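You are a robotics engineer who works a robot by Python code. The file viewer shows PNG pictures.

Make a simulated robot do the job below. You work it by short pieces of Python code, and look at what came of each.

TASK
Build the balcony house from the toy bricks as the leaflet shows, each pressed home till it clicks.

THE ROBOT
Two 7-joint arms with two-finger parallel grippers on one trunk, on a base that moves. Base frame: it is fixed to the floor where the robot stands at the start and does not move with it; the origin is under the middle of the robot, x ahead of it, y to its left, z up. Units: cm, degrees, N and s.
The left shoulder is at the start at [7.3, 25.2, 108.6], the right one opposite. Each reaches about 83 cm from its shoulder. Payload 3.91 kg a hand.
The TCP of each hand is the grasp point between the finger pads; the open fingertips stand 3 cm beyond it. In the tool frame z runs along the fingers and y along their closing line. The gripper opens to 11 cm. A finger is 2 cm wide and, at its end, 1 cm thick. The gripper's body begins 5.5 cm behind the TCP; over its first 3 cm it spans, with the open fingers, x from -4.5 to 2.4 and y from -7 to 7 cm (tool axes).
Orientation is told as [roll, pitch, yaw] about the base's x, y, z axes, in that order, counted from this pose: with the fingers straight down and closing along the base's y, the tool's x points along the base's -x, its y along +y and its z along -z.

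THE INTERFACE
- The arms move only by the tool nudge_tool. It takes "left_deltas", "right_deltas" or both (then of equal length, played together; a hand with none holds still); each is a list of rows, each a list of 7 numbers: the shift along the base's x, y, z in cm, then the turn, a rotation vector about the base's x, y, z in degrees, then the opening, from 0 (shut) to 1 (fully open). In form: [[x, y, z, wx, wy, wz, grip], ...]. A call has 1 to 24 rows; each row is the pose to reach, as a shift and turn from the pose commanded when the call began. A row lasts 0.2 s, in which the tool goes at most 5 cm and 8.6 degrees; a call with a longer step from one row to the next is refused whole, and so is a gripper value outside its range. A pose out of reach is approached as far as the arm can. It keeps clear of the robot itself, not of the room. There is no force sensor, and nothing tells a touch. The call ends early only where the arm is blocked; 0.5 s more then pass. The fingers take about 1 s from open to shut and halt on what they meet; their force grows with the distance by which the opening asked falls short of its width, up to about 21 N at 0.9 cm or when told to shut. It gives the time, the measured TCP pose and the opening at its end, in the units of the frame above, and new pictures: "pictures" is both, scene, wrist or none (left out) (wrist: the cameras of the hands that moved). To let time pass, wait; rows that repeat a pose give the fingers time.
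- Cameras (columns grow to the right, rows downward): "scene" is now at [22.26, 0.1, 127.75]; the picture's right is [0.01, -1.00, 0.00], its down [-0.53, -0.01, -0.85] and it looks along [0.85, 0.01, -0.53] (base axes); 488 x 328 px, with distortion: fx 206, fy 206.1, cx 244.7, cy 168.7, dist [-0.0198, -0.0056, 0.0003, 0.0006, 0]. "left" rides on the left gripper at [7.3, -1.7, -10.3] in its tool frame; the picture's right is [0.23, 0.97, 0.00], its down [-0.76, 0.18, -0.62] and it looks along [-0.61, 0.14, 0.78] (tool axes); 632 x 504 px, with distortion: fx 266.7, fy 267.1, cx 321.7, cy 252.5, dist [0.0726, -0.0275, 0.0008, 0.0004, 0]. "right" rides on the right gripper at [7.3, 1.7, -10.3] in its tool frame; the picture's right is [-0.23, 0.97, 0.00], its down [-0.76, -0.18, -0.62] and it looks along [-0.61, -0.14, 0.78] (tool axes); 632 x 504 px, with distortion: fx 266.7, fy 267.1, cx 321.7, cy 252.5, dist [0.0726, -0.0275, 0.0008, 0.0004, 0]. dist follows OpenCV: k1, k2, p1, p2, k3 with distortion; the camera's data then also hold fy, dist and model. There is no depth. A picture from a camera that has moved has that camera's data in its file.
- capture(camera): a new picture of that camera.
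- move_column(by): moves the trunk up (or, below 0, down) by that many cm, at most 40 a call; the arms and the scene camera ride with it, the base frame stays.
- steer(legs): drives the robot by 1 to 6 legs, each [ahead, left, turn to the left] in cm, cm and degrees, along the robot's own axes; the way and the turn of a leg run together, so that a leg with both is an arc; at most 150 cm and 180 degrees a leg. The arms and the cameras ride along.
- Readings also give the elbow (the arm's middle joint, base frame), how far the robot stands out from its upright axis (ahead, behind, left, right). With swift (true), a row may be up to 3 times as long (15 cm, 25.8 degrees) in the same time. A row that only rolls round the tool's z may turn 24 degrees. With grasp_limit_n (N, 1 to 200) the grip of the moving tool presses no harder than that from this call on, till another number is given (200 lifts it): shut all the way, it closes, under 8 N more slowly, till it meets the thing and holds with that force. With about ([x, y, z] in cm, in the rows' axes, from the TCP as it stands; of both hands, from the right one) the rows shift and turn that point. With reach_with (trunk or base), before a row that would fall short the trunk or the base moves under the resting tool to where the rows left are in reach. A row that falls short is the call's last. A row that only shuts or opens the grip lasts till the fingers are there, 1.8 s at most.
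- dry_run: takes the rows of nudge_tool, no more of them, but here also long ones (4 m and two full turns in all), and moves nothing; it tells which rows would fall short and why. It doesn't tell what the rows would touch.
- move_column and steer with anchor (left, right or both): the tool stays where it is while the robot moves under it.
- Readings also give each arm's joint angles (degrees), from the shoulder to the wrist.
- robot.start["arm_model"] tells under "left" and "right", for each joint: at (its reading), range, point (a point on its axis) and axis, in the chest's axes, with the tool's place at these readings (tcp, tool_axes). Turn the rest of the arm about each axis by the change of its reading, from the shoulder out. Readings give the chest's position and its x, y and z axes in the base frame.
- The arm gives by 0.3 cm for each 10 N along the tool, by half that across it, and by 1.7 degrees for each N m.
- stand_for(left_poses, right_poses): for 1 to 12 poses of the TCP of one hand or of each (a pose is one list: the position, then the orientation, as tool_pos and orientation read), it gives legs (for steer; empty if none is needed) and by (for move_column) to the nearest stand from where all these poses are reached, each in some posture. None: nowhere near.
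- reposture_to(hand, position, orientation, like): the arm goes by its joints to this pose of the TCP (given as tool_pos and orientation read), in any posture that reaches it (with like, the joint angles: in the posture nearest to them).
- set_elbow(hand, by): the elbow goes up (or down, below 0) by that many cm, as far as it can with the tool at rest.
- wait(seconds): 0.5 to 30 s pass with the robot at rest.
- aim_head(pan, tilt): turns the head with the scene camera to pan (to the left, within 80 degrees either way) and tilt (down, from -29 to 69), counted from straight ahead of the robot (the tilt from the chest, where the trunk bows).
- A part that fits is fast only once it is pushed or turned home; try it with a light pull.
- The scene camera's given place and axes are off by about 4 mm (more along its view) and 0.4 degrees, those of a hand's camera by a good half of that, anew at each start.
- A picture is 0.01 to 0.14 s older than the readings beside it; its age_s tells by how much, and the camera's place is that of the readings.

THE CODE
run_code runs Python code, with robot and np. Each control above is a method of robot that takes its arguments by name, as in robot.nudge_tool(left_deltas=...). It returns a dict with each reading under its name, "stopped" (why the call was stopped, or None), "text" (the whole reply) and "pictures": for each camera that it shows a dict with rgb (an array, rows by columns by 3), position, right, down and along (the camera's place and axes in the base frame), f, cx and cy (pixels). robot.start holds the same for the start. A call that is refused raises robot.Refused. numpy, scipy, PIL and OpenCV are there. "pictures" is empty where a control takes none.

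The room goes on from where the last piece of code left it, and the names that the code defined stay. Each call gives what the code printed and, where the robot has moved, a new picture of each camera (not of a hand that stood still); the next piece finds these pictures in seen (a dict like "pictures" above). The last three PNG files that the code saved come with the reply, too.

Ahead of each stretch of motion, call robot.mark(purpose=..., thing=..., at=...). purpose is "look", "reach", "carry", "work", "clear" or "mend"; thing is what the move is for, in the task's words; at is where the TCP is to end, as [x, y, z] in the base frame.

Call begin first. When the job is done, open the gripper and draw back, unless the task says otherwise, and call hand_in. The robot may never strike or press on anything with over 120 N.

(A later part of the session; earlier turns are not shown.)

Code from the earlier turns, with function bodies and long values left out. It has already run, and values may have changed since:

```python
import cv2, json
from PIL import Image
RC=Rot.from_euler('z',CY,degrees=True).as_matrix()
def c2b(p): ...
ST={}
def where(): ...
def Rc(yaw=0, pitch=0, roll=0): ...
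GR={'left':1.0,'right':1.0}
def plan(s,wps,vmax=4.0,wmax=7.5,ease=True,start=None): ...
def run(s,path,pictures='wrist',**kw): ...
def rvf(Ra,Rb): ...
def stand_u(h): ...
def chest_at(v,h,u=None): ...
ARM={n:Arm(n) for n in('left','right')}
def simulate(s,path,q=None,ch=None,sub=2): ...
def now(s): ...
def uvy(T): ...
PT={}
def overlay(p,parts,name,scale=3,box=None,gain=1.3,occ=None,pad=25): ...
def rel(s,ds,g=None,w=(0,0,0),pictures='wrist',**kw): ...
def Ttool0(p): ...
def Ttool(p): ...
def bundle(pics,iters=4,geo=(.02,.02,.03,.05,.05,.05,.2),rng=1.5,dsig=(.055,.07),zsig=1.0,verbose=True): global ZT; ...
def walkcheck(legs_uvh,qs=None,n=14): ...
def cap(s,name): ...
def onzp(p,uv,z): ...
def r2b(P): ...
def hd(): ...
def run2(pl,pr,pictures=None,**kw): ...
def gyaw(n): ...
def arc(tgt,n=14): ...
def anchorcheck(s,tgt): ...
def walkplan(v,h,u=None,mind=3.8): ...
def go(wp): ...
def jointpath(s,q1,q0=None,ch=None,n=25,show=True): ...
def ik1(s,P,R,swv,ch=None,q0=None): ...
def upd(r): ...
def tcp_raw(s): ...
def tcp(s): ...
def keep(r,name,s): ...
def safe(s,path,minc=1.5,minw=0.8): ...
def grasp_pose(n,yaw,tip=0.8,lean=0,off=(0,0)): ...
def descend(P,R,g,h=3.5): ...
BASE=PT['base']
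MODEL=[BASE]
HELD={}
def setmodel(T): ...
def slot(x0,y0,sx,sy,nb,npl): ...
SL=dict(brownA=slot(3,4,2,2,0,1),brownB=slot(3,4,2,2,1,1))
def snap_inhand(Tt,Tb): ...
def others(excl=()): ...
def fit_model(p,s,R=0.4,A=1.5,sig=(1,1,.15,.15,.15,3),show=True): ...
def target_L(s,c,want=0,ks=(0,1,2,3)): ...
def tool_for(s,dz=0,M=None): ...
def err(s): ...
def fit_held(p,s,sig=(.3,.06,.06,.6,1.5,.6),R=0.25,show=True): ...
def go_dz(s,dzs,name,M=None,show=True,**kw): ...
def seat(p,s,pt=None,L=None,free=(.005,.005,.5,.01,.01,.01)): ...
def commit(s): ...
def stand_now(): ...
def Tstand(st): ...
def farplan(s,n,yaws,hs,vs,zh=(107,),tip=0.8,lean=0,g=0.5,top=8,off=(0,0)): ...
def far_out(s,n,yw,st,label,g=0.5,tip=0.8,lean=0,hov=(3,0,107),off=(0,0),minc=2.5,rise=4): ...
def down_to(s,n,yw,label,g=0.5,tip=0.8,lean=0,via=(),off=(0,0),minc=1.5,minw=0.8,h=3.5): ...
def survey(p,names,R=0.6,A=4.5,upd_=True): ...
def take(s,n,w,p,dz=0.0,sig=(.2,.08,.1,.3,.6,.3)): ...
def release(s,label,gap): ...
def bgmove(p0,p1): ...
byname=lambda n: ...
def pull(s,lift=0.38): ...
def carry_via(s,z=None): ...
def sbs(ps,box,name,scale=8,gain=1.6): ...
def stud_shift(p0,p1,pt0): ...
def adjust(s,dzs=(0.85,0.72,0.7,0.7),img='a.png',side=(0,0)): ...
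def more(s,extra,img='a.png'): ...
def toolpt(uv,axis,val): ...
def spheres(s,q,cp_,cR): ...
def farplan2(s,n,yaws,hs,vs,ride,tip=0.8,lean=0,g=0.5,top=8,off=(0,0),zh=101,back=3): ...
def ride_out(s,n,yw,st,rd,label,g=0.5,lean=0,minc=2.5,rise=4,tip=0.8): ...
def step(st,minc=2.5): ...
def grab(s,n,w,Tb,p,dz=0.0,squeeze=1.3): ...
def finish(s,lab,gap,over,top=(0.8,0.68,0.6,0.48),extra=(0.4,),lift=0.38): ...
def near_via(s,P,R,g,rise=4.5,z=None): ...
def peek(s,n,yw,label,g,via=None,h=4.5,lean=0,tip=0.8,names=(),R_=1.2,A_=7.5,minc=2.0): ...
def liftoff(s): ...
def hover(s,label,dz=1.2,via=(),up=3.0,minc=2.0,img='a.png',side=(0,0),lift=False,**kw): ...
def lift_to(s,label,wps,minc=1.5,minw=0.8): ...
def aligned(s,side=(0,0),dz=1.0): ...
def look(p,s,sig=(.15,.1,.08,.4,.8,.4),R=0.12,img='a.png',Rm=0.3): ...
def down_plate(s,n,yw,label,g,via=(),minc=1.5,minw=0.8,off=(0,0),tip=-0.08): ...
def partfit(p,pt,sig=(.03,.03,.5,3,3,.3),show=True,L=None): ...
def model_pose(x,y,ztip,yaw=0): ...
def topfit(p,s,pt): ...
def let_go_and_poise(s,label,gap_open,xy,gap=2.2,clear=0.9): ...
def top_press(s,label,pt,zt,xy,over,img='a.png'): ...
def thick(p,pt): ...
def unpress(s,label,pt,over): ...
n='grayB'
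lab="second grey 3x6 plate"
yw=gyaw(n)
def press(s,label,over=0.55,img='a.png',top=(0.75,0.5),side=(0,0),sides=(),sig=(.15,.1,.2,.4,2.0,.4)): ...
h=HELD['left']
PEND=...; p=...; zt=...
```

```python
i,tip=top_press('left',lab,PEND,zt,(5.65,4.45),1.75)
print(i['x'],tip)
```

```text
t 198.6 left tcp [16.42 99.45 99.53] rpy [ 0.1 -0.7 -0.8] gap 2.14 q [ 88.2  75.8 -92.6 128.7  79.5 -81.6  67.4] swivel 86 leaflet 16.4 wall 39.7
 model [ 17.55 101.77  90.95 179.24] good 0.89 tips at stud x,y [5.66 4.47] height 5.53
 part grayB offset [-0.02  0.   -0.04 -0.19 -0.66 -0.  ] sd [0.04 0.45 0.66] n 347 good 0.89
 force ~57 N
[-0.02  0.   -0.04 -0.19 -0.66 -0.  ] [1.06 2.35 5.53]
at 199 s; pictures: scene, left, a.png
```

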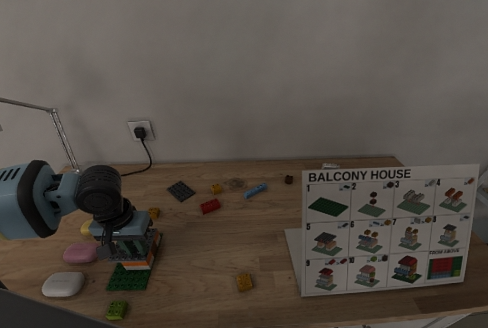

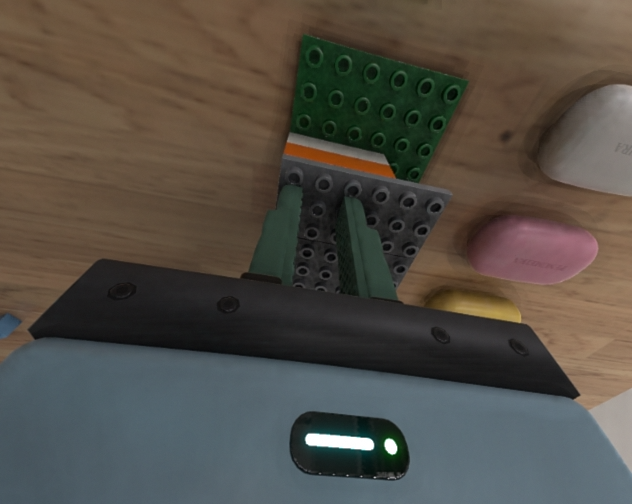

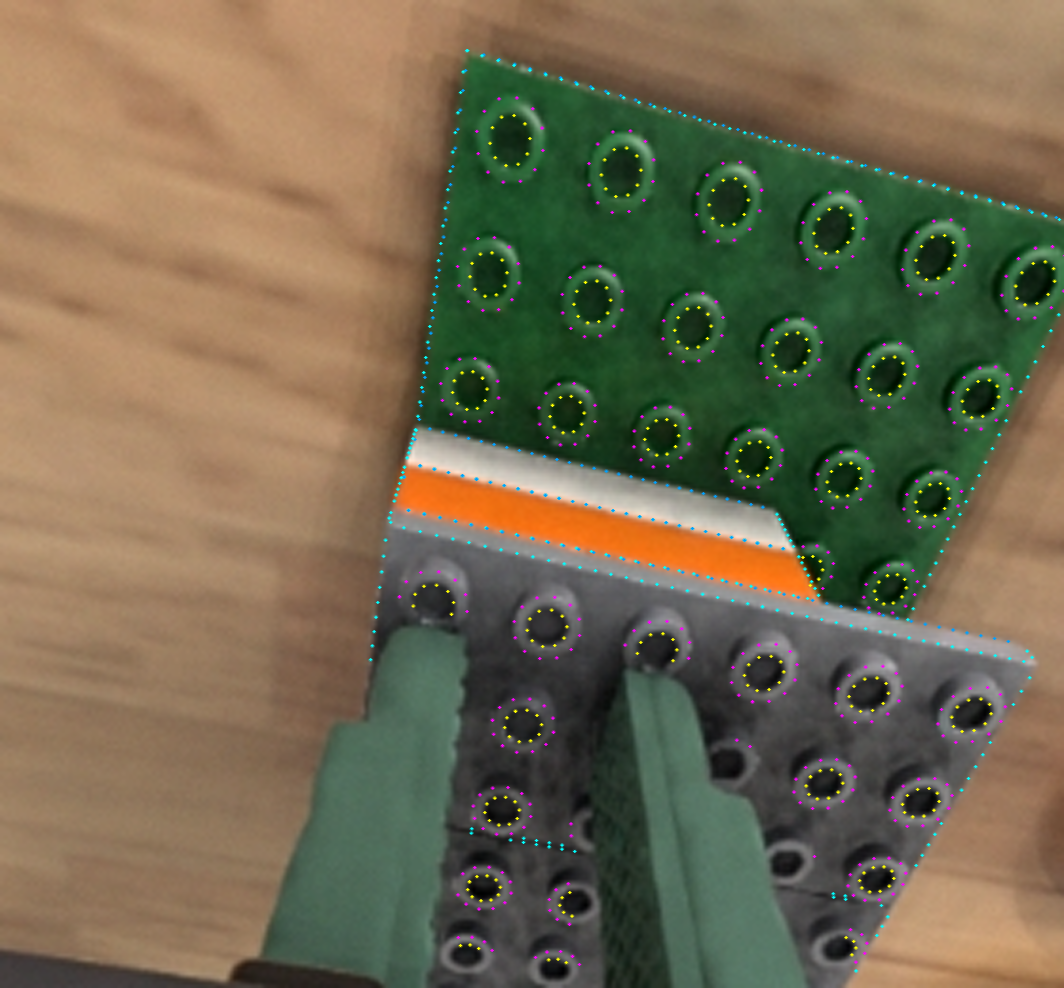

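```python
import inspect
i=unpress('left',lab,PEND,1.75)
print([m['name'] for m in MODEL])
for k,v in SL.items(): print(k,v, np.array(v[:2])/1.6+[5,3])
for n in PT: print(n,uvy(PT[n]['T']).round(1), {k:PT[n][k] for k in PT[n] if k not in('T','X','D','K','N') and not isinstance(PT[n][k],np.ndarray) and not isinstance(PT[n][k],(list,dict))})
where()
p=robot.capture(camera='scene')['pictures']['scene']
Image.fromarray(cv2.resize(np.clip(p['rgb']*1.4,0,255).astype(np.uint8),None,fx=3,fy=3,interpolation=cv2.INTER_CUBIC)).save('s.png')
```

```text
model [ 17.59 101.75  90.94 179.12] good 0.83 tips at stud x,y [5.69 4.41] height 6.49
 part grayB offset [-0.01 -0.   -0.01 -0.1  -0.54  0.02] sd [0.04 0.47 0.68] n 375 good 0.91
['base', 'brownA', 'brownB', 'whiteA', 'whiteB', 'orangeA', 'orangeB', 'grayA', 'grayB']
brownA [-1.6   3.2   0.64] [4. 5.]
brownB [-1.6   3.2   2.56] [4. 5.]
whiteL [-4.8   1.6   0.64] [2. 4.]
whiteR [1.6  1.6  0.64] [6. 4.]
orangeL [-4.8   1.6   2.56] [2. 4.]
orangeR [1.6  1.6  2.56] [6. 4.]
grayL [-4.    0.    4.48] [2.5 3. ]
grayR [0.8  0.   4.48] [5.5 3. ]
blue [-1.6  -4.    5.12] [4.  0.5]
yelL0 [-4.8   3.2   5.12] [2. 5.]
yelR0 [1.6  3.2  5.12] [6. 5.]
yelL1 [-4.8   3.2   7.04] [2. 5.]
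yelR1 [1.6  3.2  7.04] [6. 5.]
window [-1.6  -0.8   5.12] [4.  2.5]
dark [-1.6   1.6   8.96] [4. 4.]
slopeL [-4.8  1.6  9.6] [2. 4.]
red [-1.6  1.6  9.6] [4. 4.]
slopeR [1.6 1.6 9.6] [6. 4.]
round [ 6.4  -3.2   0.64] [9. 1.]
lime [ 6.4  -3.2   2.56] [9. 1.]
plate [46.6 21.7 91.   0.   0.  -0.2] {'name': 'plate', 'kind': 'plate', 'nx': 6, 'ny': 10}
brownA [21.1 69.3 91.  -0.  -0.   5.6] {'name': 'brownA', 'kind': 'brick', 'nx': 2, 'ny': 2}
brownB [ 31.1  43.2  91.   -0.    0.  -53.4] {'name': 'brownB', 'kind': 'brick', 'nx': 2, 'ny': 2}
whiteA [ 30.4  68.7  91.    0.    0.  -18. ] {'name': 'whiteA', 'kind': 'brick', 'nx': 2, 'ny': 4}
whiteB [54.9 74.7 91.  -0.   0.  70.5] {'name': 'whiteB', 'kind': 'brick', 'nx': 2, 'ny': 4}
orangeA [ 8.5 85.6 91.  -0.  -0.  60.5] {'name': 'orangeA', 'kind': 'brick', 'nx': 2, 'ny': 4}
orangeB [41.4 42.7 91.   0.  -0.   2. ] {'name': 'orangeB', 'kind': 'brick', 'nx': 2, 'ny': 4}
grayA [19.8 86.6 91.   0.   0.  21.7] {'name': 'grayA', 'kind': 'plate', 'nx': 3, 'ny': 6}
grayB [54.9 62.7 91.  -0.  -0.  -5.9] {'name': 'grayB', 'kind': 'plate', 'nx': 3, 'ny': 6}
blue [41.8 67.1 91.   0.   0.  32.4] {'name': 'blue', 'kind': 'brick', 'nx': 1, 'ny': 6}
yelA [ 9.5 73.  91.   0.   0.  12. ] {'name': 'yelA', 'kind': 'brick', 'nx': 2, 'ny': 2}
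yelB [43.4 81.6 91.   0.   0.  22.1] {'name': 'yelB', 'kind': 'brick', 'nx': 2, 'ny': 2}
yelC [ 33.  101.6  91.    0.    0.   -0.2] {'name': 'yelC', 'kind': 'brick', 'nx': 2, 'ny': 2}
yelD [ 15.6  10.7  91.    0.    0.  -15.3] {'name': 'yelD', 'kind': 'brick', 'nx': 2, 'ny': 2}
window [ 52.2  35.3  91.   -0.   -0.  -10.4] {'name': 'window', 'kind': 'window', 'nx': 1, 'ny': 4}
dark [ 43.9  94.7  91.    0.   -0.  -45.9] {'name': 'dark', 'kind': 'plate', 'nx': 4, 'ny': 6}
red [35.2 83.1 91.  -0.  -0.  26.2] {'name': 'red', 'kind': 'brick', 'nx': 2, 'ny': 4}
slopeA [34. 26. 91.  0.  0. 69.] {'name': 'slopeA', 'kind': 'slope', 'nx': 2, 'ny': 4}
slopeB [26.8  7.7 91.   0.  -0.  97.5] {'name': 'slopeB', 'kind': 'slope', 'nx': 2, 'ny': 4}
round [47.2 53.5 91.   0.  -0.  19.4] {'name': 'round', 'kind': 'round', 'nx': 2, 'ny': 2}
lime [  4.5 101.7  91.    0.    0.    0. ] {'name': 'lime', 'kind': 'brick', 'nx': 2, 'ny': 2}
base [ 17.6 101.8  91.    0.    0.  179.1] {'name': 'base', 'kind': 'plate', 'nx': 10, 'ny': 6, 'grp': 'm', 'off': False}
t 199.6 base uv [-23.19  74.96] hd -14.4 out [37.1, 28.0, 63.6, 65.1] trunk [-50.8, 0.6]
  left tcp [ 16.47  99.57 100.42] ori [-0.1, -0.1, -22.5] gap 2.19 elbow [  2.05 126.8  123.51] q [88.9, 76.5, -91.3, 129.4, 81.2, -82.9, 67.0]
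  right tcp [ -2.78  26.23 126.  ] ori [-0.1, -20.3, -36.0] gap 10.96 elbow [-33.7   17.14 128.34] q [142.4, 87.6, -96.7, 125.6, -79.3, 102.9, -140.9]
at 200 s; pictures: scene, left, s.png
```

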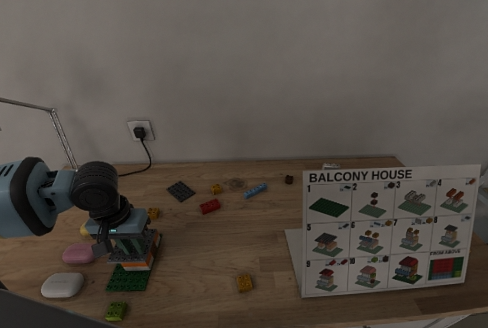

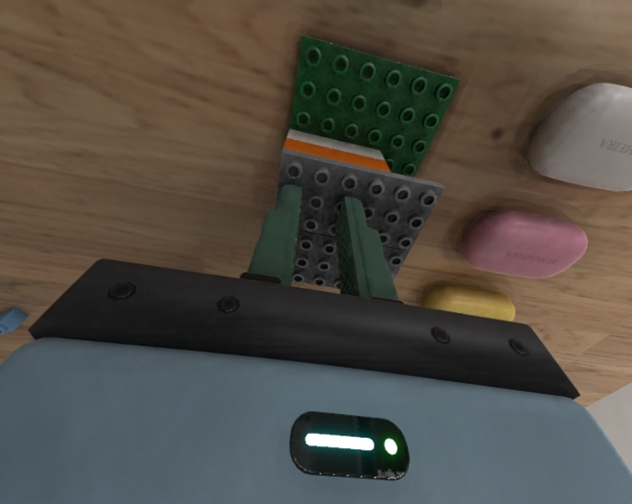

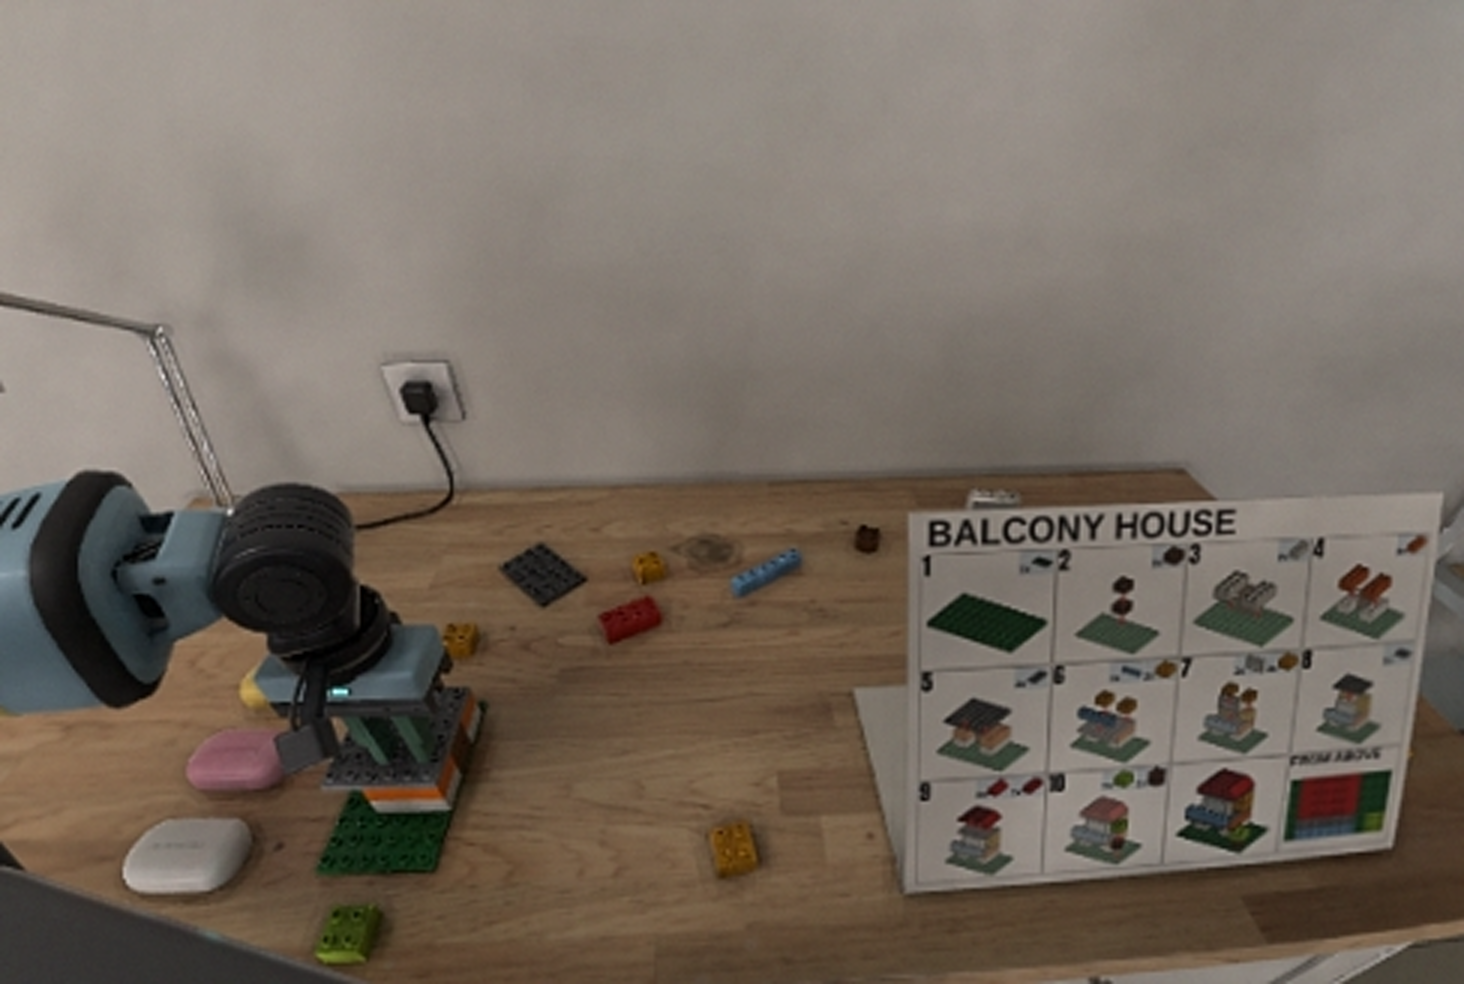

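```python
s='left';n='yelC';lab="first yellow 2x2 brick";yw=gyaw(n)
P,R=grasp_pose(n,yw,0.8);p0=tcp(s)[0]
via=[(p0+[0,0,1.8],None,None),(np.r_[(p0+(P-p0)*0.7)[:2],102.6],R,0.5)]
p=down_to(s,n,yw,lab,0.5,0.8,via=via,h=4.5)
if p is not None: overlay(p,[dict(PT[n],T=p['Tb'])],'a.png',5,None,1.5,pad=50)
```

```text
rows 8 leaflet 13.0 (row 5) wall 23.4 margin [ 78.  70.  56.  15.  78.  29. 105.] end q [ 86.  59. -91.  88.  84. -77.  44.] swivel 85
t 202.1 left tcp [ 33.14 101.7   94.78] rpy [0.  0.  0.1] gap 5.49 q [ 86.6  59.  -92.9  87.3  84.3 -76.5  43.8] swivel 84 leaflet 13.6 wall 23.3
 pre yelC [ 33.03 101.71  90.99  -0.46] was [ 32.98 101.6   -0.15] good 0.85 in tool [0.03 0.07 3.82]
at 202 s; pictures: scene, left, a.png
```

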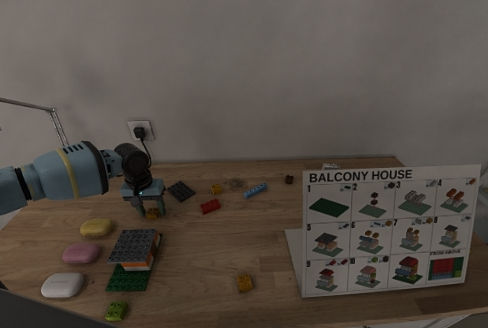

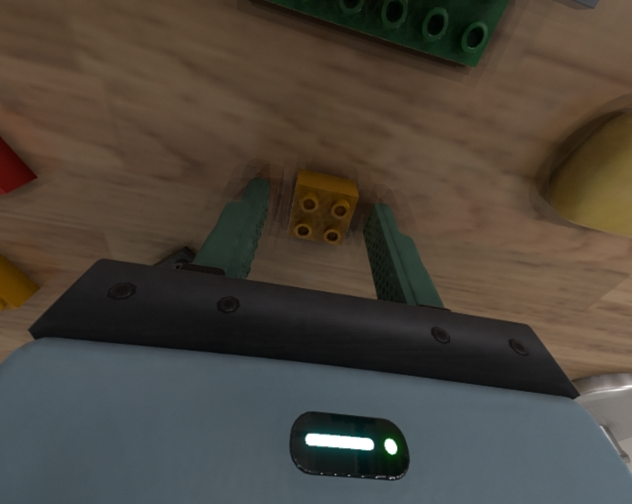

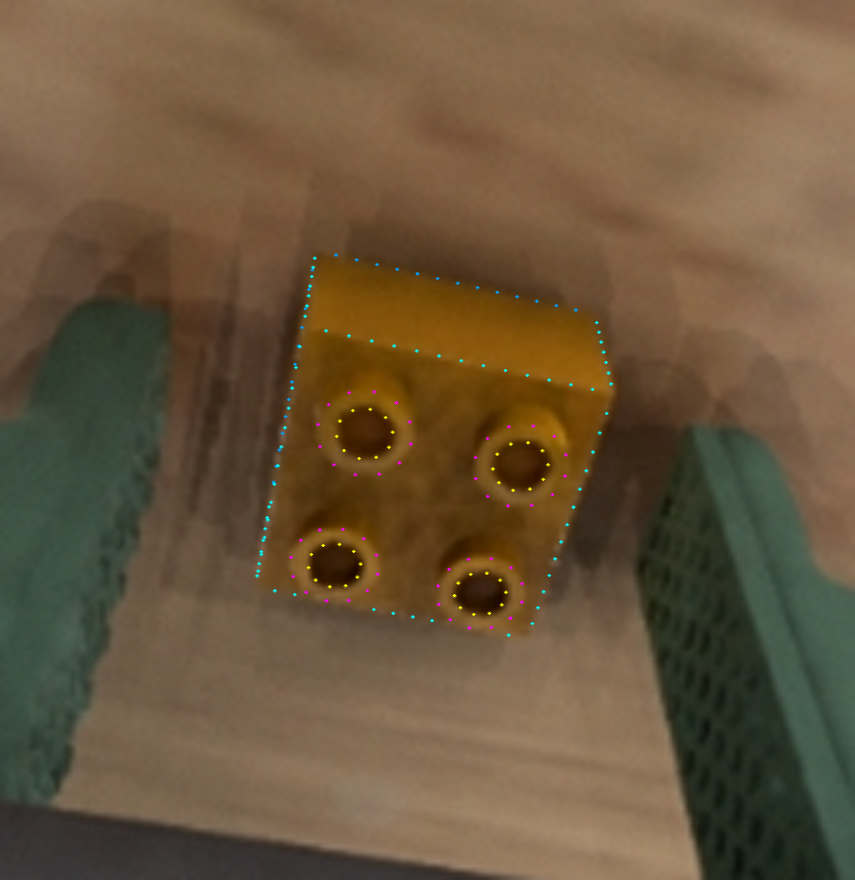

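```python
def boxdist(X,pt,T=None):
    T=pt['T'] if T is None else T;Y=ap(inv(T),X);hx=pt['nx']*0.8;hy=pt['ny']*0.8;H_=hgt(pt)+G['SH']
    d=np.c_[np.abs(Y[:,0])-hx,np.abs(Y[:,1])-hy,np.abs(Y[:,2]-H_/2)-H_/2]
    return np.linalg.norm(np.maximum(d,0),axis=1)+np.minimum(d.max(1),0)
def boxpts(lo,hi,st=0.5):
    ax=[np.linspace(a,b,max(2,int(np.ceil((b-a)/st))+1)) for a,b in zip(lo,hi)];Xg=np.stack(np.meshgrid(*ax,indexing='ij'),-1).reshape(-1,3)
    return Xg[(np.isclose(Xg,lo)|np.isclose(Xg,hi)).any(1)]
def handpts(s,gap):
    f=np.vstack([boxpts([-1,gap/2,1.8],[1,gap/2+1,3]),boxpts([-1.2,gap/2,-5.5],[1.2,gap/2+2.0,1.8],0.7)]);f=np.vstack([f,f*[1,-1,1]])
    b=np.vstack([boxpts([-4.5,-7,-9],[2.4,7,-5.5],1.0),boxpts([4,-4.5,-14],[10.5,4.5,-7.8],1.0)])
    return f,b
def modelclear(s,path,held=True,loose=(),sub=3,show=True,gap=None):
    p0,R0_=tcp(s);pr=(p0,R0_,GR[s]);out=[];obs=MODEL+[PT[n] for n in loose]
    for k,row in enumerate(path):
        o=np.full(3,99.)
        for a in np.linspace(0,1,sub+1)[1:]:
            P=pr[0]+(row[0]-pr[0])*a;R=cv2.Rodrigues(rvf(pr[1],row[1])*a)[0]@pr[1];T=T4(R,P)
            g=gap if gap is not None else (ST[s+'_finger_gap'] if s in HELD else 11*(pr[2]+(row[2]-pr[2])*a))
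            f,b=handpts(s,g);sets=[ap(T,f),ap(T,b)]
            if held and s in HELD:
                pt=HELD[s]['pt'];sets.append(ap(T@HELD[s]['M'],boxpts([-pt['nx']*.8,-pt['ny']*.8,0],[pt['nx']*.8,pt['ny']*.8,hgt(pt)])))
            for j,X in enumerate(sets): o[j]=min(o[j],min(boxdist(X,m).min() for m in obs))
        out.append(o);pr=row
    out=np.array(out)
    if show: print(' model clearance fingers',out[:,0].round(1),'\n  body',out[:,1].min().round(1),'held',out[:,2].round(1) if s in HELD else '')
    return out
def hoverpath(s,dz=1.0,via=(),up=3.0,side=(0,0),lift=False):
    P,R=tool_for(s,dz);sv=BASE['T'][:3,:3]@np.array([side[0],side[1],0]);P=P+sv
    pre=liftoff(s) if lift else []
    path=pre+plan(s,list(via)+[(P+[0,0,up]+sv,R,None)],start=pre[-1][:2] if pre else None)
    zs=list(np.arange(up-1.2,0.5,-1.3))+[0.4,0.1,0,0]
    return path+[(P+[0,0,z]+sv*z/up,R,GR[s]) for z in zs]
pg=take(s,n,3.17,p);HELD[s]['L']=target_L(s,SL['yelL0'],0)
p0=tcp(s)[0];via=[(p0+[0,0,6]+RC@[-1,0,0],None,None)]
o=modelclear(s,hoverpath(s,1.0,via,2.0,lift=True))
if o[:,2].min()>0.4 and o[:,0].min()>0.6: p=hover(s,lab,1.0,via,2.0,lift=True);print(aligned(s))
```

```text
gap 3.06
 held yelC shift [ 0.01  0.    0.01 -0.01  0.02  0.02] sd [0.04 0.02 0.07 0.29 0.53 0.28] good 0.87 rms 0.37 in tool [0.01 0.   3.81]
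 model clearance fingers [6.3 6.4 6.5 6.4 3.9 3.2 3.4 2.2 1.8 1.5 1.4 1.4] 
  body 6.2 held [5.8 5.8 5.8 5.6 2.9 2.4 2.5 1.4 1.  0.7 0.6 0.6]
rows 12 leaflet 12.9 (row 3) wall 23.4 margin [ 76.  77.  54.  26.  77.  29. 110.] end q [ 92.  69. -92. 117.  84. -84.  62.] swivel 87
t 205.8 left tcp [ 22.22  98.43 100.69] rpy [-0.1  0.  -0.8] gap 3.06 q [ 90.2  69.  -90.7 116.8  83.6 -83.7  61.9] swivel 88 leaflet 14.1 wall 33.7
 held yelC shift [-0.01  0.    0.01 -0.01  0.07  0.02] sd [0.04 0.02 0.08 0.29 0.51 0.28] good 0.86 rms 0.37 in tool [0.03 0.01 3.8 ]
 model [ 17.4  101.76  90.94   0.    -0.03 179.03] n 1264 good 0.89 rms 0.38
 err [ 0.02  0.08  0.83  0.08 -0.13  0.18]
True
at 206 s; pictures: scene, left, a.png
```

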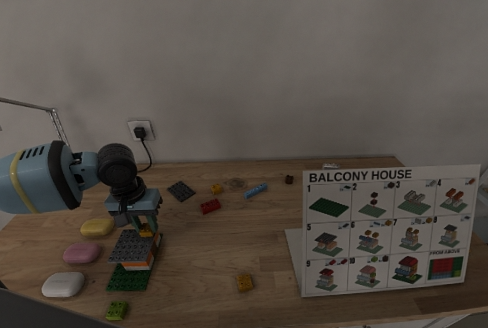

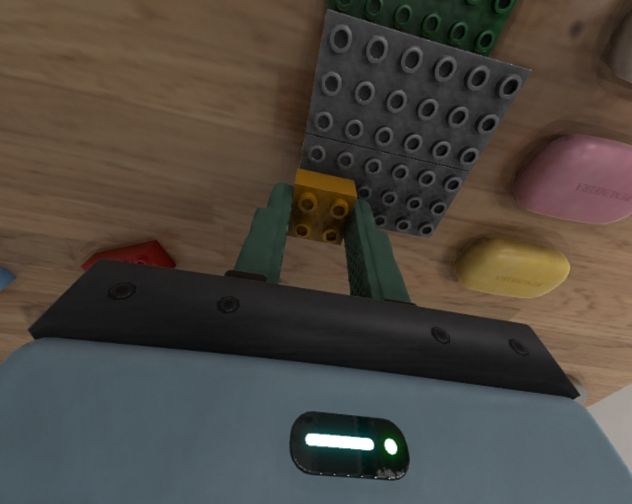

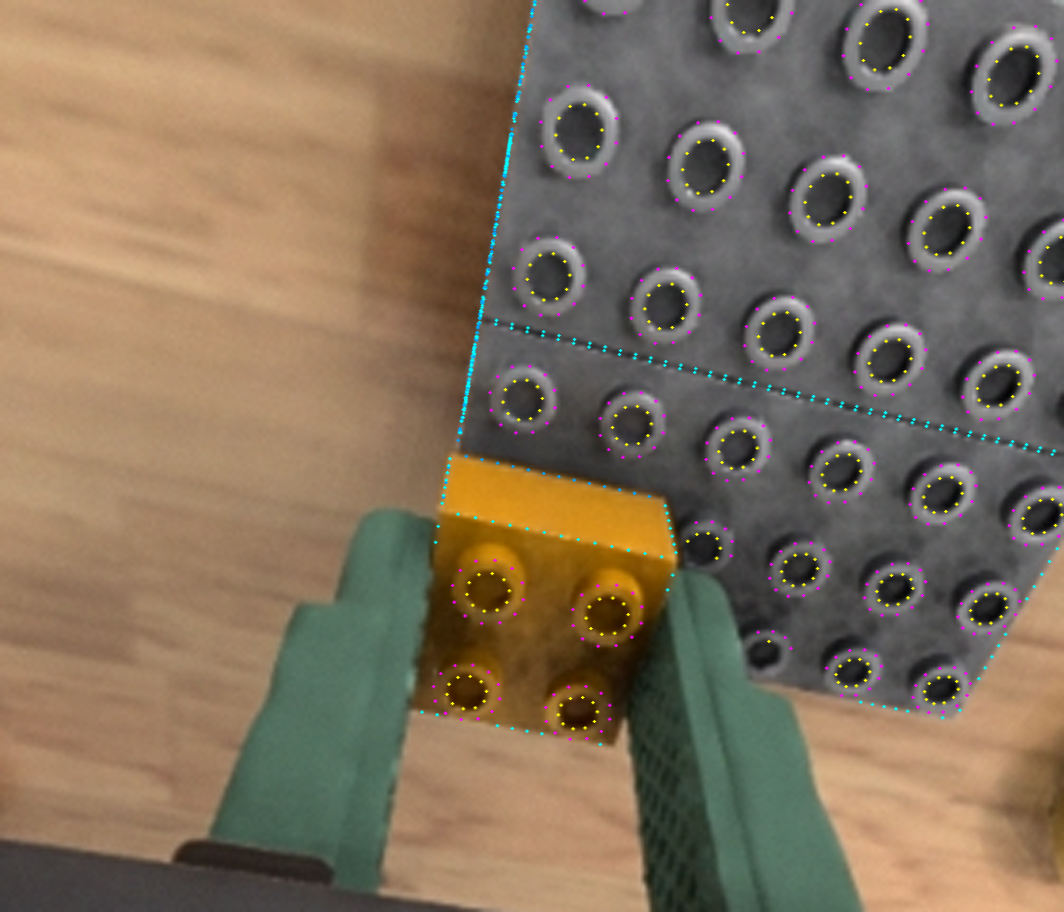

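```python
ok=finish(s,lab,5.5,0.7,top=(0.7,0.55,0.45))
```

```text
t 207.7 left tcp [22.38 98.45 99.9 ] rpy [-0.05 -0.09 -1.22] gap 3.06 q [ 89.   68.7 -91.  116.   82.6 -82.7  61.1] swivel 87 leaflet 14.1 wall 33.5
 held yelC shift [ 0.   -0.    0.   -0.01  0.22  0.03] sd [0.04 0.02 0.08 0.38 0.85 0.35] good 0.87 rms 0.37 in tool [0.03 0.01 3.8 ]
 model [ 17.57 101.73  91.04   0.03  -0.02 178.93] n 1226 good 0.91 rms 0.35
 err [-0.04 -0.01 -0.07  0.04 -0.26 -0.09]
 seat z 0.017 good 0.82
 slip 0.00
 pull: hand rose 0.45, model shift in camera [ 0.01  0.01  0.    0.13 -0.08 -0.  ] good 0.92; seat z 0.003 good 0.80
 background says the hand rose 0.37
t 209.5 left tcp [22.37 98.47 99.88] rpy [-0.2 -0.2 -1.2] gap 5.45 q [ 91.5  69.1 -93.2 116.8  83.  -82.   61.6] swivel 86 leaflet 14.1 wall 33.8
at 210 s; pictures: scene, left, a.png
```

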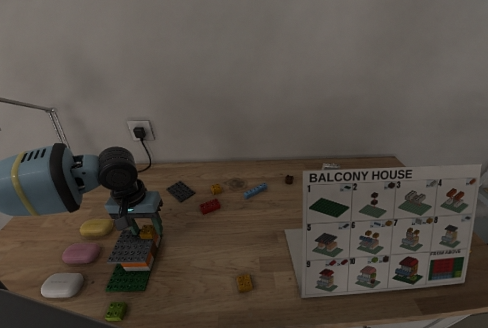

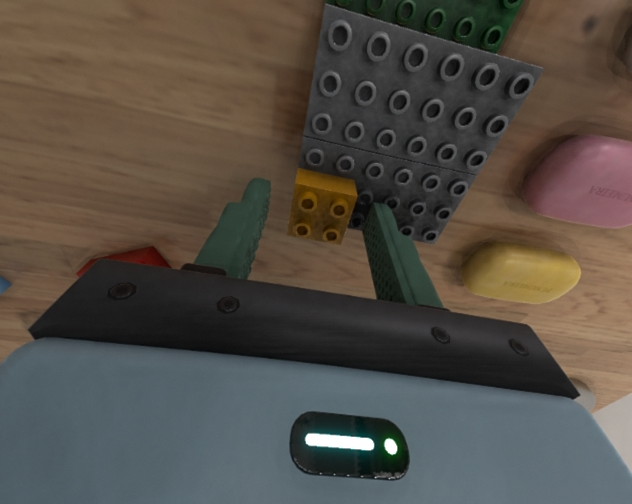

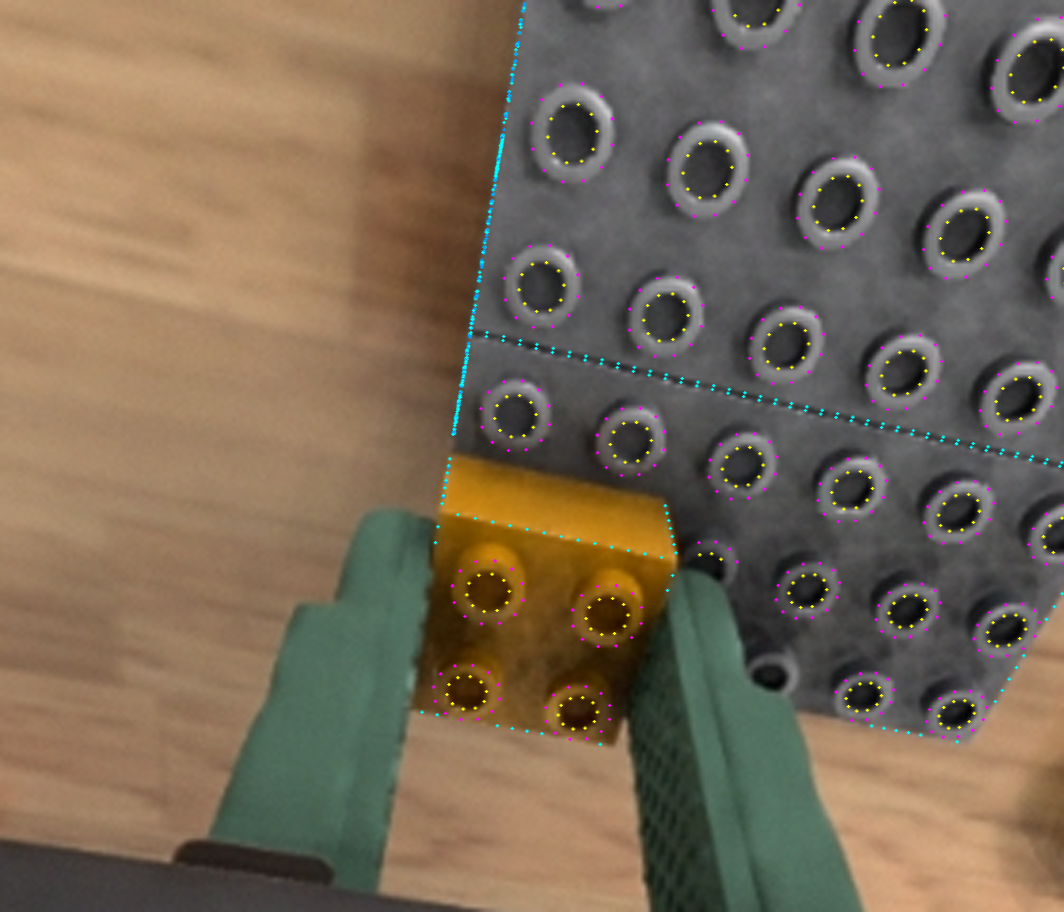

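```python
n='yelA';lab="second yellow 2x2 brick";yw=gyaw(n)
P,R=grasp_pose(n,yw,0.8);p0=tcp(s)[0]
via=[(p0+[0,0,3.2],None,None),(np.r_[(p0+(P-p0)*0.35)[:2],103.6],None,0.55)]
o=modelclear(s,plan(s,via+[(P+[0,0,4.5],R,0.55)]))
if o[:,0].min()>0.2: p=peek(s,n,yw,lab,0.55,via=via,h=4.5,names=('blue','red'));overlay(p,[PT[n]],'a.png',5,None,1.5,pad=50);print(uvy(PT[n]['T']))
```

```text
model clearance fingers [ 1.   1.1  2.   2.3  4.9  7.8 10.4 13.1 16.  18.5] 
  body 7.6 held 
rows 11 leaflet 6.0 (row 9) wall 33.7 margin [75. 50. 53. 18. 78. 27. 51.] end q [ 90.  27. -94. 121.  79. -87. 121.] swivel 92
t 212.0 left tcp [ 9.44 73.11 99.36] rpy [ 0.1  0.1 12.2] gap 6.06 q [ 88.7  26.6 -93.2 120.8  78.7 -88.1 121.2] swivel 93 leaflet 6.0 wall 39.0
  seen yelA [ 0.34 -0.11 -1.08] good 0.93
[ 9.84 72.89 90.98 -0.   -0.   10.92]
at 212 s; pictures: scene, left, a.png
```

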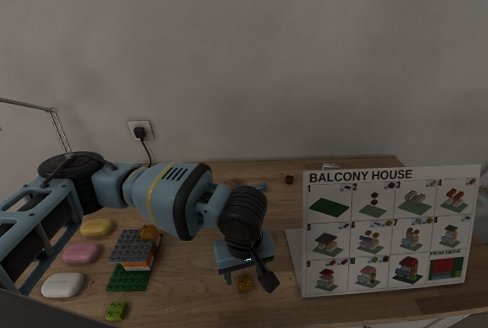

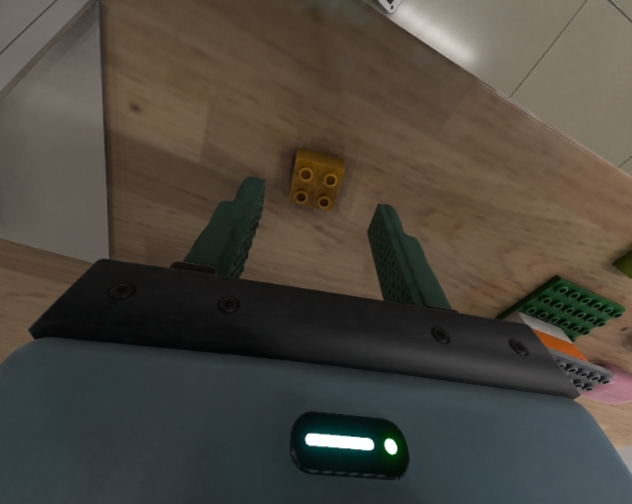

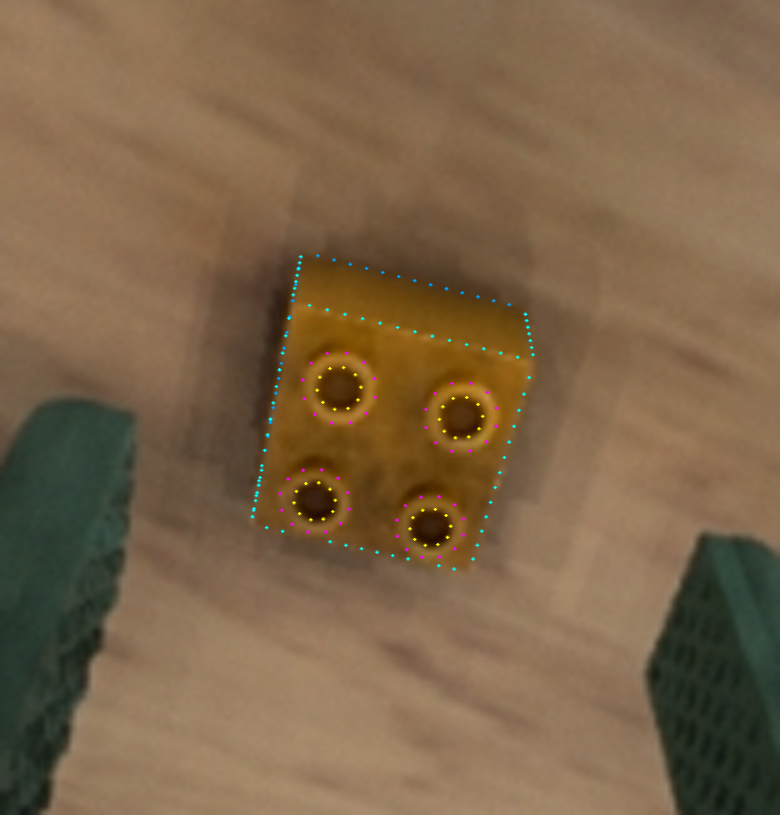

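```python
yw=gyaw(n)
p=down_to(s,n,yw,lab,0.5,0.8,h=2.5)
if p is not None and p['good']>0.6 and abs((inv(Ttool(p))@p['Tb'])[:2,3]).max()<0.3:
    pg=take(s,n,3.17,p);HELD[s]['L']=target_L(s,SL['yelR0'],0)
    p0=tcp(s)[0];P,R=tool_for(s,1.0);via=[(p0+[0,0,3.5],None,None),(np.r_[(p0+(P-p0)*0.6)[:2],103.8],cv2.Rodrigues(rvf(tcp(s)[1],R)*0.7)[0]@tcp(s)[1],None)]
    o=modelclear(s,hoverpath(s,1.0,via,2.2,lift=True))
    if o[:,2].min()>0.4 and o[:,0].min()>0.6: p=hover(s,lab,1.0,via,2.2,lift=True);print(aligned(s))
```

```text
rows 3 leaflet 5.8 (row 1) wall 39.1 margin [82. 49. 50. 24. 87. 28. 52.] end q [ 85.  26. -97. 118.  73. -84. 118.] swivel 93
t 213.0 left tcp [10.03 72.85 94.76] rpy [ 0.2  0.1 10.9] gap 5.47 q [ 85.1  26.  -97.3 117.4  73.2 -84.2 118.5] swivel 93 leaflet 5.7 wall 39.4
 pre yelA [ 9.93 72.82 90.98 11.38] was [ 9.84 72.89 10.92] good 0.85 in tool [-0.04  0.03  3.8 ]
 gap 3.08
 held yelA shift [-0.04  0.    0.01 -0.02 -0.02 -0.  ] sd [0.04 0.02 0.07 0.29 0.53 0.28] good 0.82 rms 0.42 in tool [0.   0.   3.79]
 model clearance fingers [20.6 20.6 20.7 18.6 15.4 12.2  9.2  6.4  4.3  3.8  3.6  2.4  1.8  1.5  1.4  1.4] 
  body 7.9 held [22.4 22.4 22.4 20.2 16.8 13.4 10.   6.7  3.9  3.   2.8  1.6  1.   0.7  0.6  0.6]
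rows 16 leaflet 5.6 (row 1) wall 39.0 margin [76. 49. 50. 11. 79. 26. 53.] end q [ 91.  75. -93. 131.  82. -83.  70.] swivel 87
t 217.2 left tcp [ 15.67  98.75 101.03] rpy [-0.   0.3 -1.3] gap 3.08 q [ 89.8  75.5 -91.8 131.   81.7 -83.8  69.2] swivel 87 leaflet 16.0 wall 40.3
 held yelA shift [ 0.02  0.01 -0.   -0.01 -0.06  0.02] sd [0.04 0.02 0.08 0.29 0.51 0.28] good 0.85 rms 0.38 in tool [-0.02  0.01  3.8 ]
 model [ 17.6  101.79  91.04   0.01  -0.05 178.88] n 1054 good 0.87 rms 0.41
 err [ 0.29 -0.09  1.   -0.01 -0.09 -0.23]
True
at 217 s; pictures: scene, left, a.png
```

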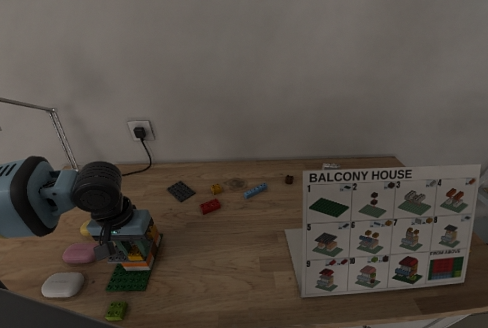

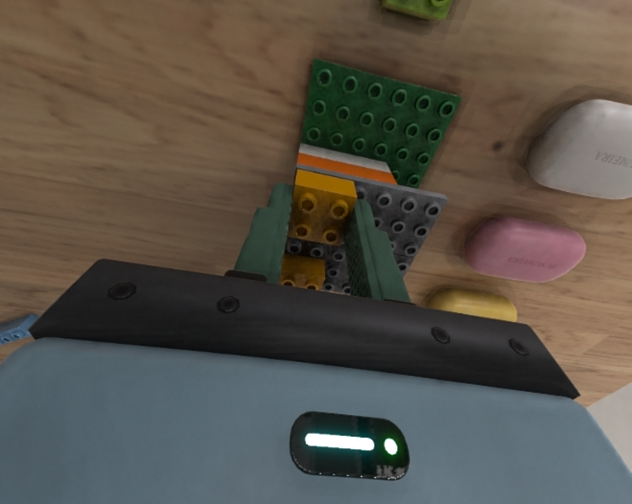

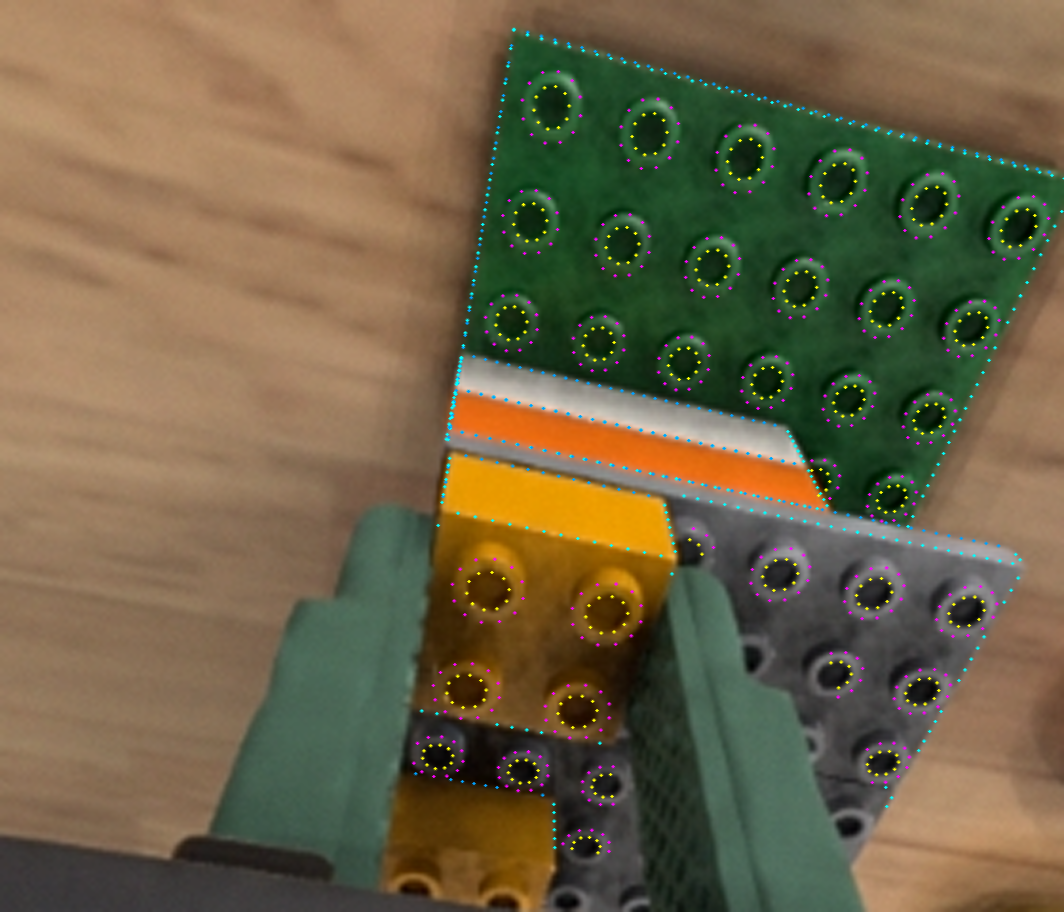

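```python
ok=finish(s,lab,5.5,0.7,top=(0.85,0.72,0.6,0.48))
```

```text
t 219.3 left tcp [15.95 98.54 99.88] rpy [ 0.16  0.09 -0.85] gap 3.08 q [ 88.4  74.6 -92.2 129.7  80.3 -82.7  69.5] swivel 86 leaflet 15.7 wall 39.9
 held yelA shift [ 0.    0.    0.   -0.02 -0.28  0.01] sd [0.04 0.02 0.08 0.37 0.87 0.35] good 0.90 rms 0.38 in tool [-0.03  0.01  3.8 ]
 model [ 17.59 101.73  90.99  -0.    -0.05 178.98] n 1051 good 0.87 rms 0.42
 err [-0.04 -0.   -0.03 -0.1   0.37  0.2 ]
 seat z 0.022 good 0.87
 slip 0.00
 pull: hand rose 0.28, model shift in camera [ 0.02 -0.   -0.03  0.02 -0.39  0.07] good 0.88; seat z -0.013 good 0.80
 background says the hand rose 0.33
t 221.2 left tcp [15.95 98.42 99.72] rpy [-0.1 -0.3 -0.9] gap 5.47 q [ 88.1  74.8 -91.9 130.3  79.8 -82.5  69.9] swivel 87 leaflet 15.7 wall 40.0
at 221 s; pictures: scene, left, a.png
```

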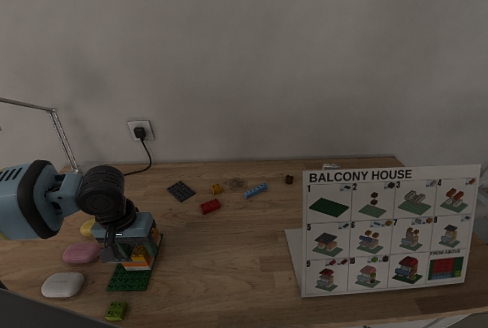

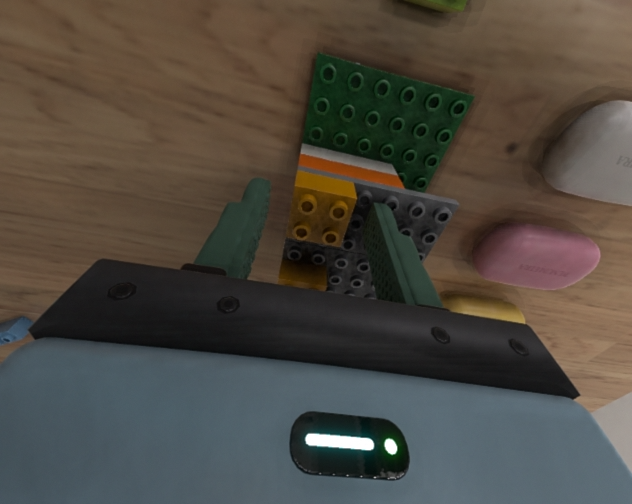

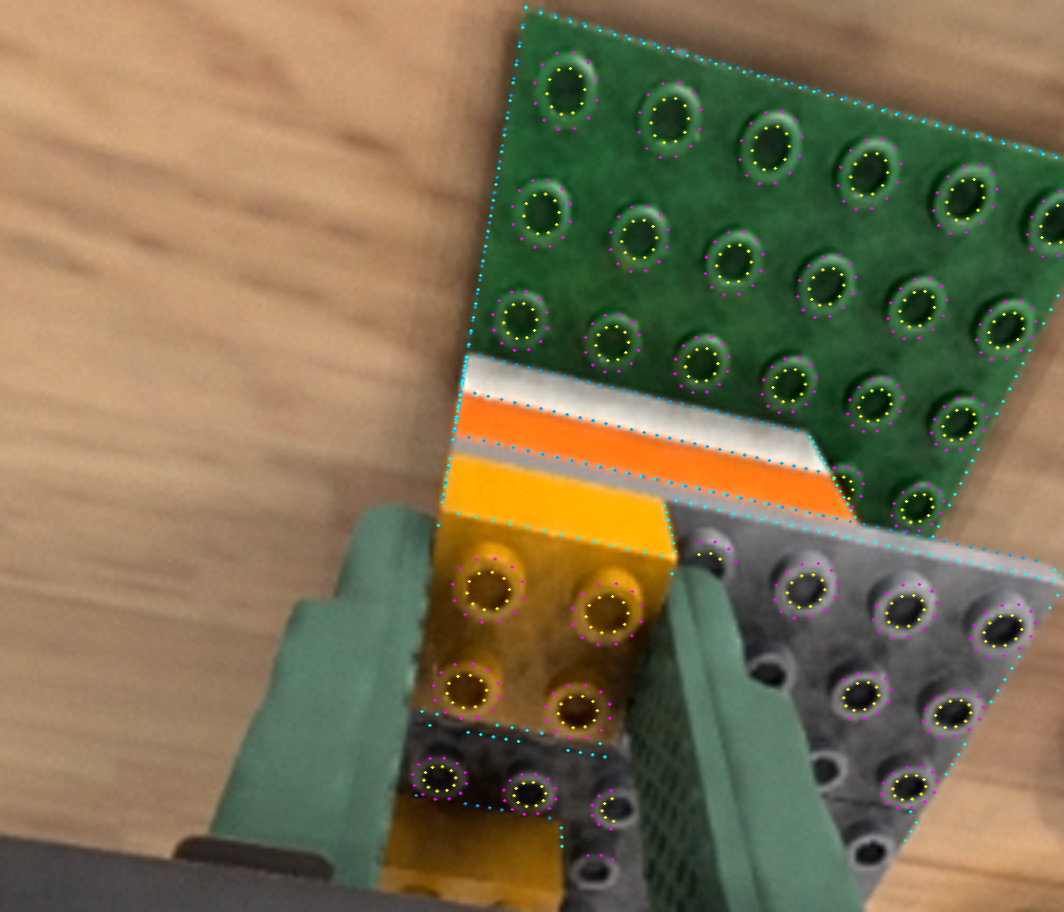

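```python
def site_pose(key,zt=3.8,yaw=0,lean=0,dz=0):
    c=ap(BASE['T'],np.array([SL[key]],float))[0];R=Rc(uvy(BASE['T'])[5]-180+yaw,lean);return c+[0,0,dz]-zt*R[:,2],R
def tour(s,st,poses,q=None,start=None):
    """simulate a chain of poses from stand st; returns min clearance, wall, margin, q at each pose"""
    A=ARM[s];ch=chest_at(st[1],st[2],st[0]);Mv=Tstand(st)@inv(Tstand(stand_now()))
    q=np.array(ST[s+'_joint angles']) if q is None else q
    P0,R0_=A.fk(q[None],*ch)[:2];cur=(P0[0],R0_[0]);res=[]
    for P,R in poses:
        pa=plan(s,[(P,R,0.5)],start=cur,vmax=6,wmax=12);qs=simulate(s,pa,q,ch,sub=1);q=qs[-1];c,w=A.clear(qs,*ch)
        e=np.linalg.norm(A.fk(q[None],*ch)[0][0]-P);res.append((c.min(),w.min(),A.margin(qs).min(),e,*q));cur=(P,R)
    return np.array(res)
up=lambda PR,z:(PR[0]+[0,0,z],PR[1])
gb=grasp_pose('blue',gyaw('blue')-90);gy=grasp_pose('yelB',gyaw('yelB'));gy2=grasp_pose('yelB',gyaw('yelB')-90)
sb=site_pose('blue');sy=site_pose('yelL1')
rows=[]
for h in(-22,-26,-30,-34,-38):
    for v in(66,70,74,78,82):
        st=(stand_u(h)-0.3,v,h)
        r=tour('left',st,[up(gb,8),gb,up(gb,8),up(sb,4),sb,up(sb,5),up(gy,8),gy,up(gy,9),up(sy,3),sy])
        cr=ARM['right'].clear(np.array([ST['right_joint angles']]),*chest_at(v,h,st[0]))[0][0]
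        rows.append((h,v,st[0],r[:3,0].min(),r[:3,2].min(),r[1,3],r[1,7],r[3:6,0].min(),r[3:6,2].min(),r[4,7],r[6:9,2].min(),r[7,3],r[7,7],r[9:,2].min(),r[10,7],cr))
np.set_printoptions(linewidth=200)
print('h v u | blue: clear margin err q4 | site clear margin q4 | yelB margin err q4 | site margin q4 | right');print(np.array(rows).round(1))
```

```text
h v u | blue: clear margin err q4 | site clear margin q4 | yelB margin err q4 | site margin q4 | right
[[ -22.    66.   -20.1   13.6   19.2    0.    65.2   15.7   15.9  126.8   18.2    0.    73.3   15.8  127.6   22.9]
 [ -22.    70.   -20.1   13.2   19.4    0.    58.4   12.8   12.2  130.6   15.1    0.    70.9   13.9  129.5   22.9]
 [ -22.    74.   -20.1   10.    18.6    0.    49.3    9.9    9.3  133.3   13.     0.    67.4   13.1  130.4   22.9]
 [ -22.    78.   -20.1    7.1   18.7    0.    36.     7.     7.5  135.1   11.8    0.    62.7   13.2  130.2   22.9]
 [ -22.    82.   -20.1    4.7   -1.5    1.2   23.4    8.5 -117.8 -114.4 -112.8    0.   -35.  -110.2 -107.6   22.9]
 [ -26.    66.   -20.9   12.6   19.1    0.    68.8   15.8   15.4  127.4   17.4    0.    76.    14.8  128.6   26.5]
 [ -26.    70.   -20.9   13.9   19.4    0.    62.6   12.8   11.4  131.3   14.1    0.    73.9   12.7  130.7   26.5]
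 [ -26.    74.   -20.9   10.5   18.6    0.    54.5    9.9    8.4  134.3   11.8    0.    70.8   11.6  131.8   26.5]
 [ -26.    78.   -20.9    7.4   18.8    0.    43.4    6.9    6.3  136.3   10.4    0.    66.5   11.5  131.9   26.5]
 [ -26.    82.   -20.9    4.5   18.3    0.    22.9    4.5    5.3  137.3   10.2    0.    60.7   12.5  130.9   26.5]
 [ -30.    66.   -21.6   11.3   20.3    0.    72.5   16.    15.   127.7   16.8    0.    78.8   13.9  129.5   30. ]
 [ -30.    70.   -21.6   13.1   19.3    0.    66.8   12.9   10.8  131.9   13.3    0.    77.    11.5  131.9   30. ]
 [ -30.    74.   -21.6   11.7   19.6    0.    59.4   10.2    7.5  135.2   10.7    0.    74.1   10.2  133.2   30. ]
 [ -30.    78.   -21.6    8.2   18.9    0.    49.8    7.     5.2  137.5    9.1    0.    70.2    9.9  133.5   30. ]
 [ -30.    82.   -21.6    5.2   19.1    0.    35.4    4.4    3.9  138.7    8.6    0.    64.9   10.6  132.7   30. ]
 [ -34.    66.   -22.3    9.8   20.1    0.    76.1   16.3   14.7  127.9   16.4    0.    81.5   13.1  130.3   33.5]
 [ -34.    70.   -22.3   11.9   20.5    0.    70.9   13.2   10.4  132.3   12.6    0.    79.9   10.5  132.9   33.5]
 [ -34.    74.   -22.3   13.3   19.5    0.    64.2   10.3    6.8  135.9    9.7    0.    77.4    8.8  134.5   33.5]
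 [ -34.    78.   -22.3    9.9   19.9    0.    55.6    7.2    4.1  138.5    7.8    0.    73.8    8.3  135.1   33.5]
 [ -34.    82.   -22.3    6.2   19.1    0.    43.9    4.4    2.6  140.     7.     0.    69.     8.8  134.6   33.5]
 [ -38.    66.   -22.9    7.4   19.7    0.    79.7   16.3   10.3  127.9   16.1    0.    84.1   12.5  130.9   36.9]
 [ -38.    70.   -22.9   10.3   20.2    0.    74.9   13.5   10.1  132.6   12.     0.    82.8    9.5  133.8   37. ]
 [ -38.    74.   -22.9   12.4   20.7    0.    68.8   10.6    6.2  136.4    8.9    0.    80.6    7.6  135.8   37. ]
 [ -38.    78.   -22.9   11.7   19.7    0.    61.1    7.5    3.2  139.3    6.7    0.    77.3    6.7  136.7   37. ]
 [ -38.    82.   -22.9    8.4   20.1    0.    51.1    4.5    1.3  141.2    5.5    0.    73.     6.9  136.4   37. ]]
at 221 s; pictures: none, as the robot has not moved
```

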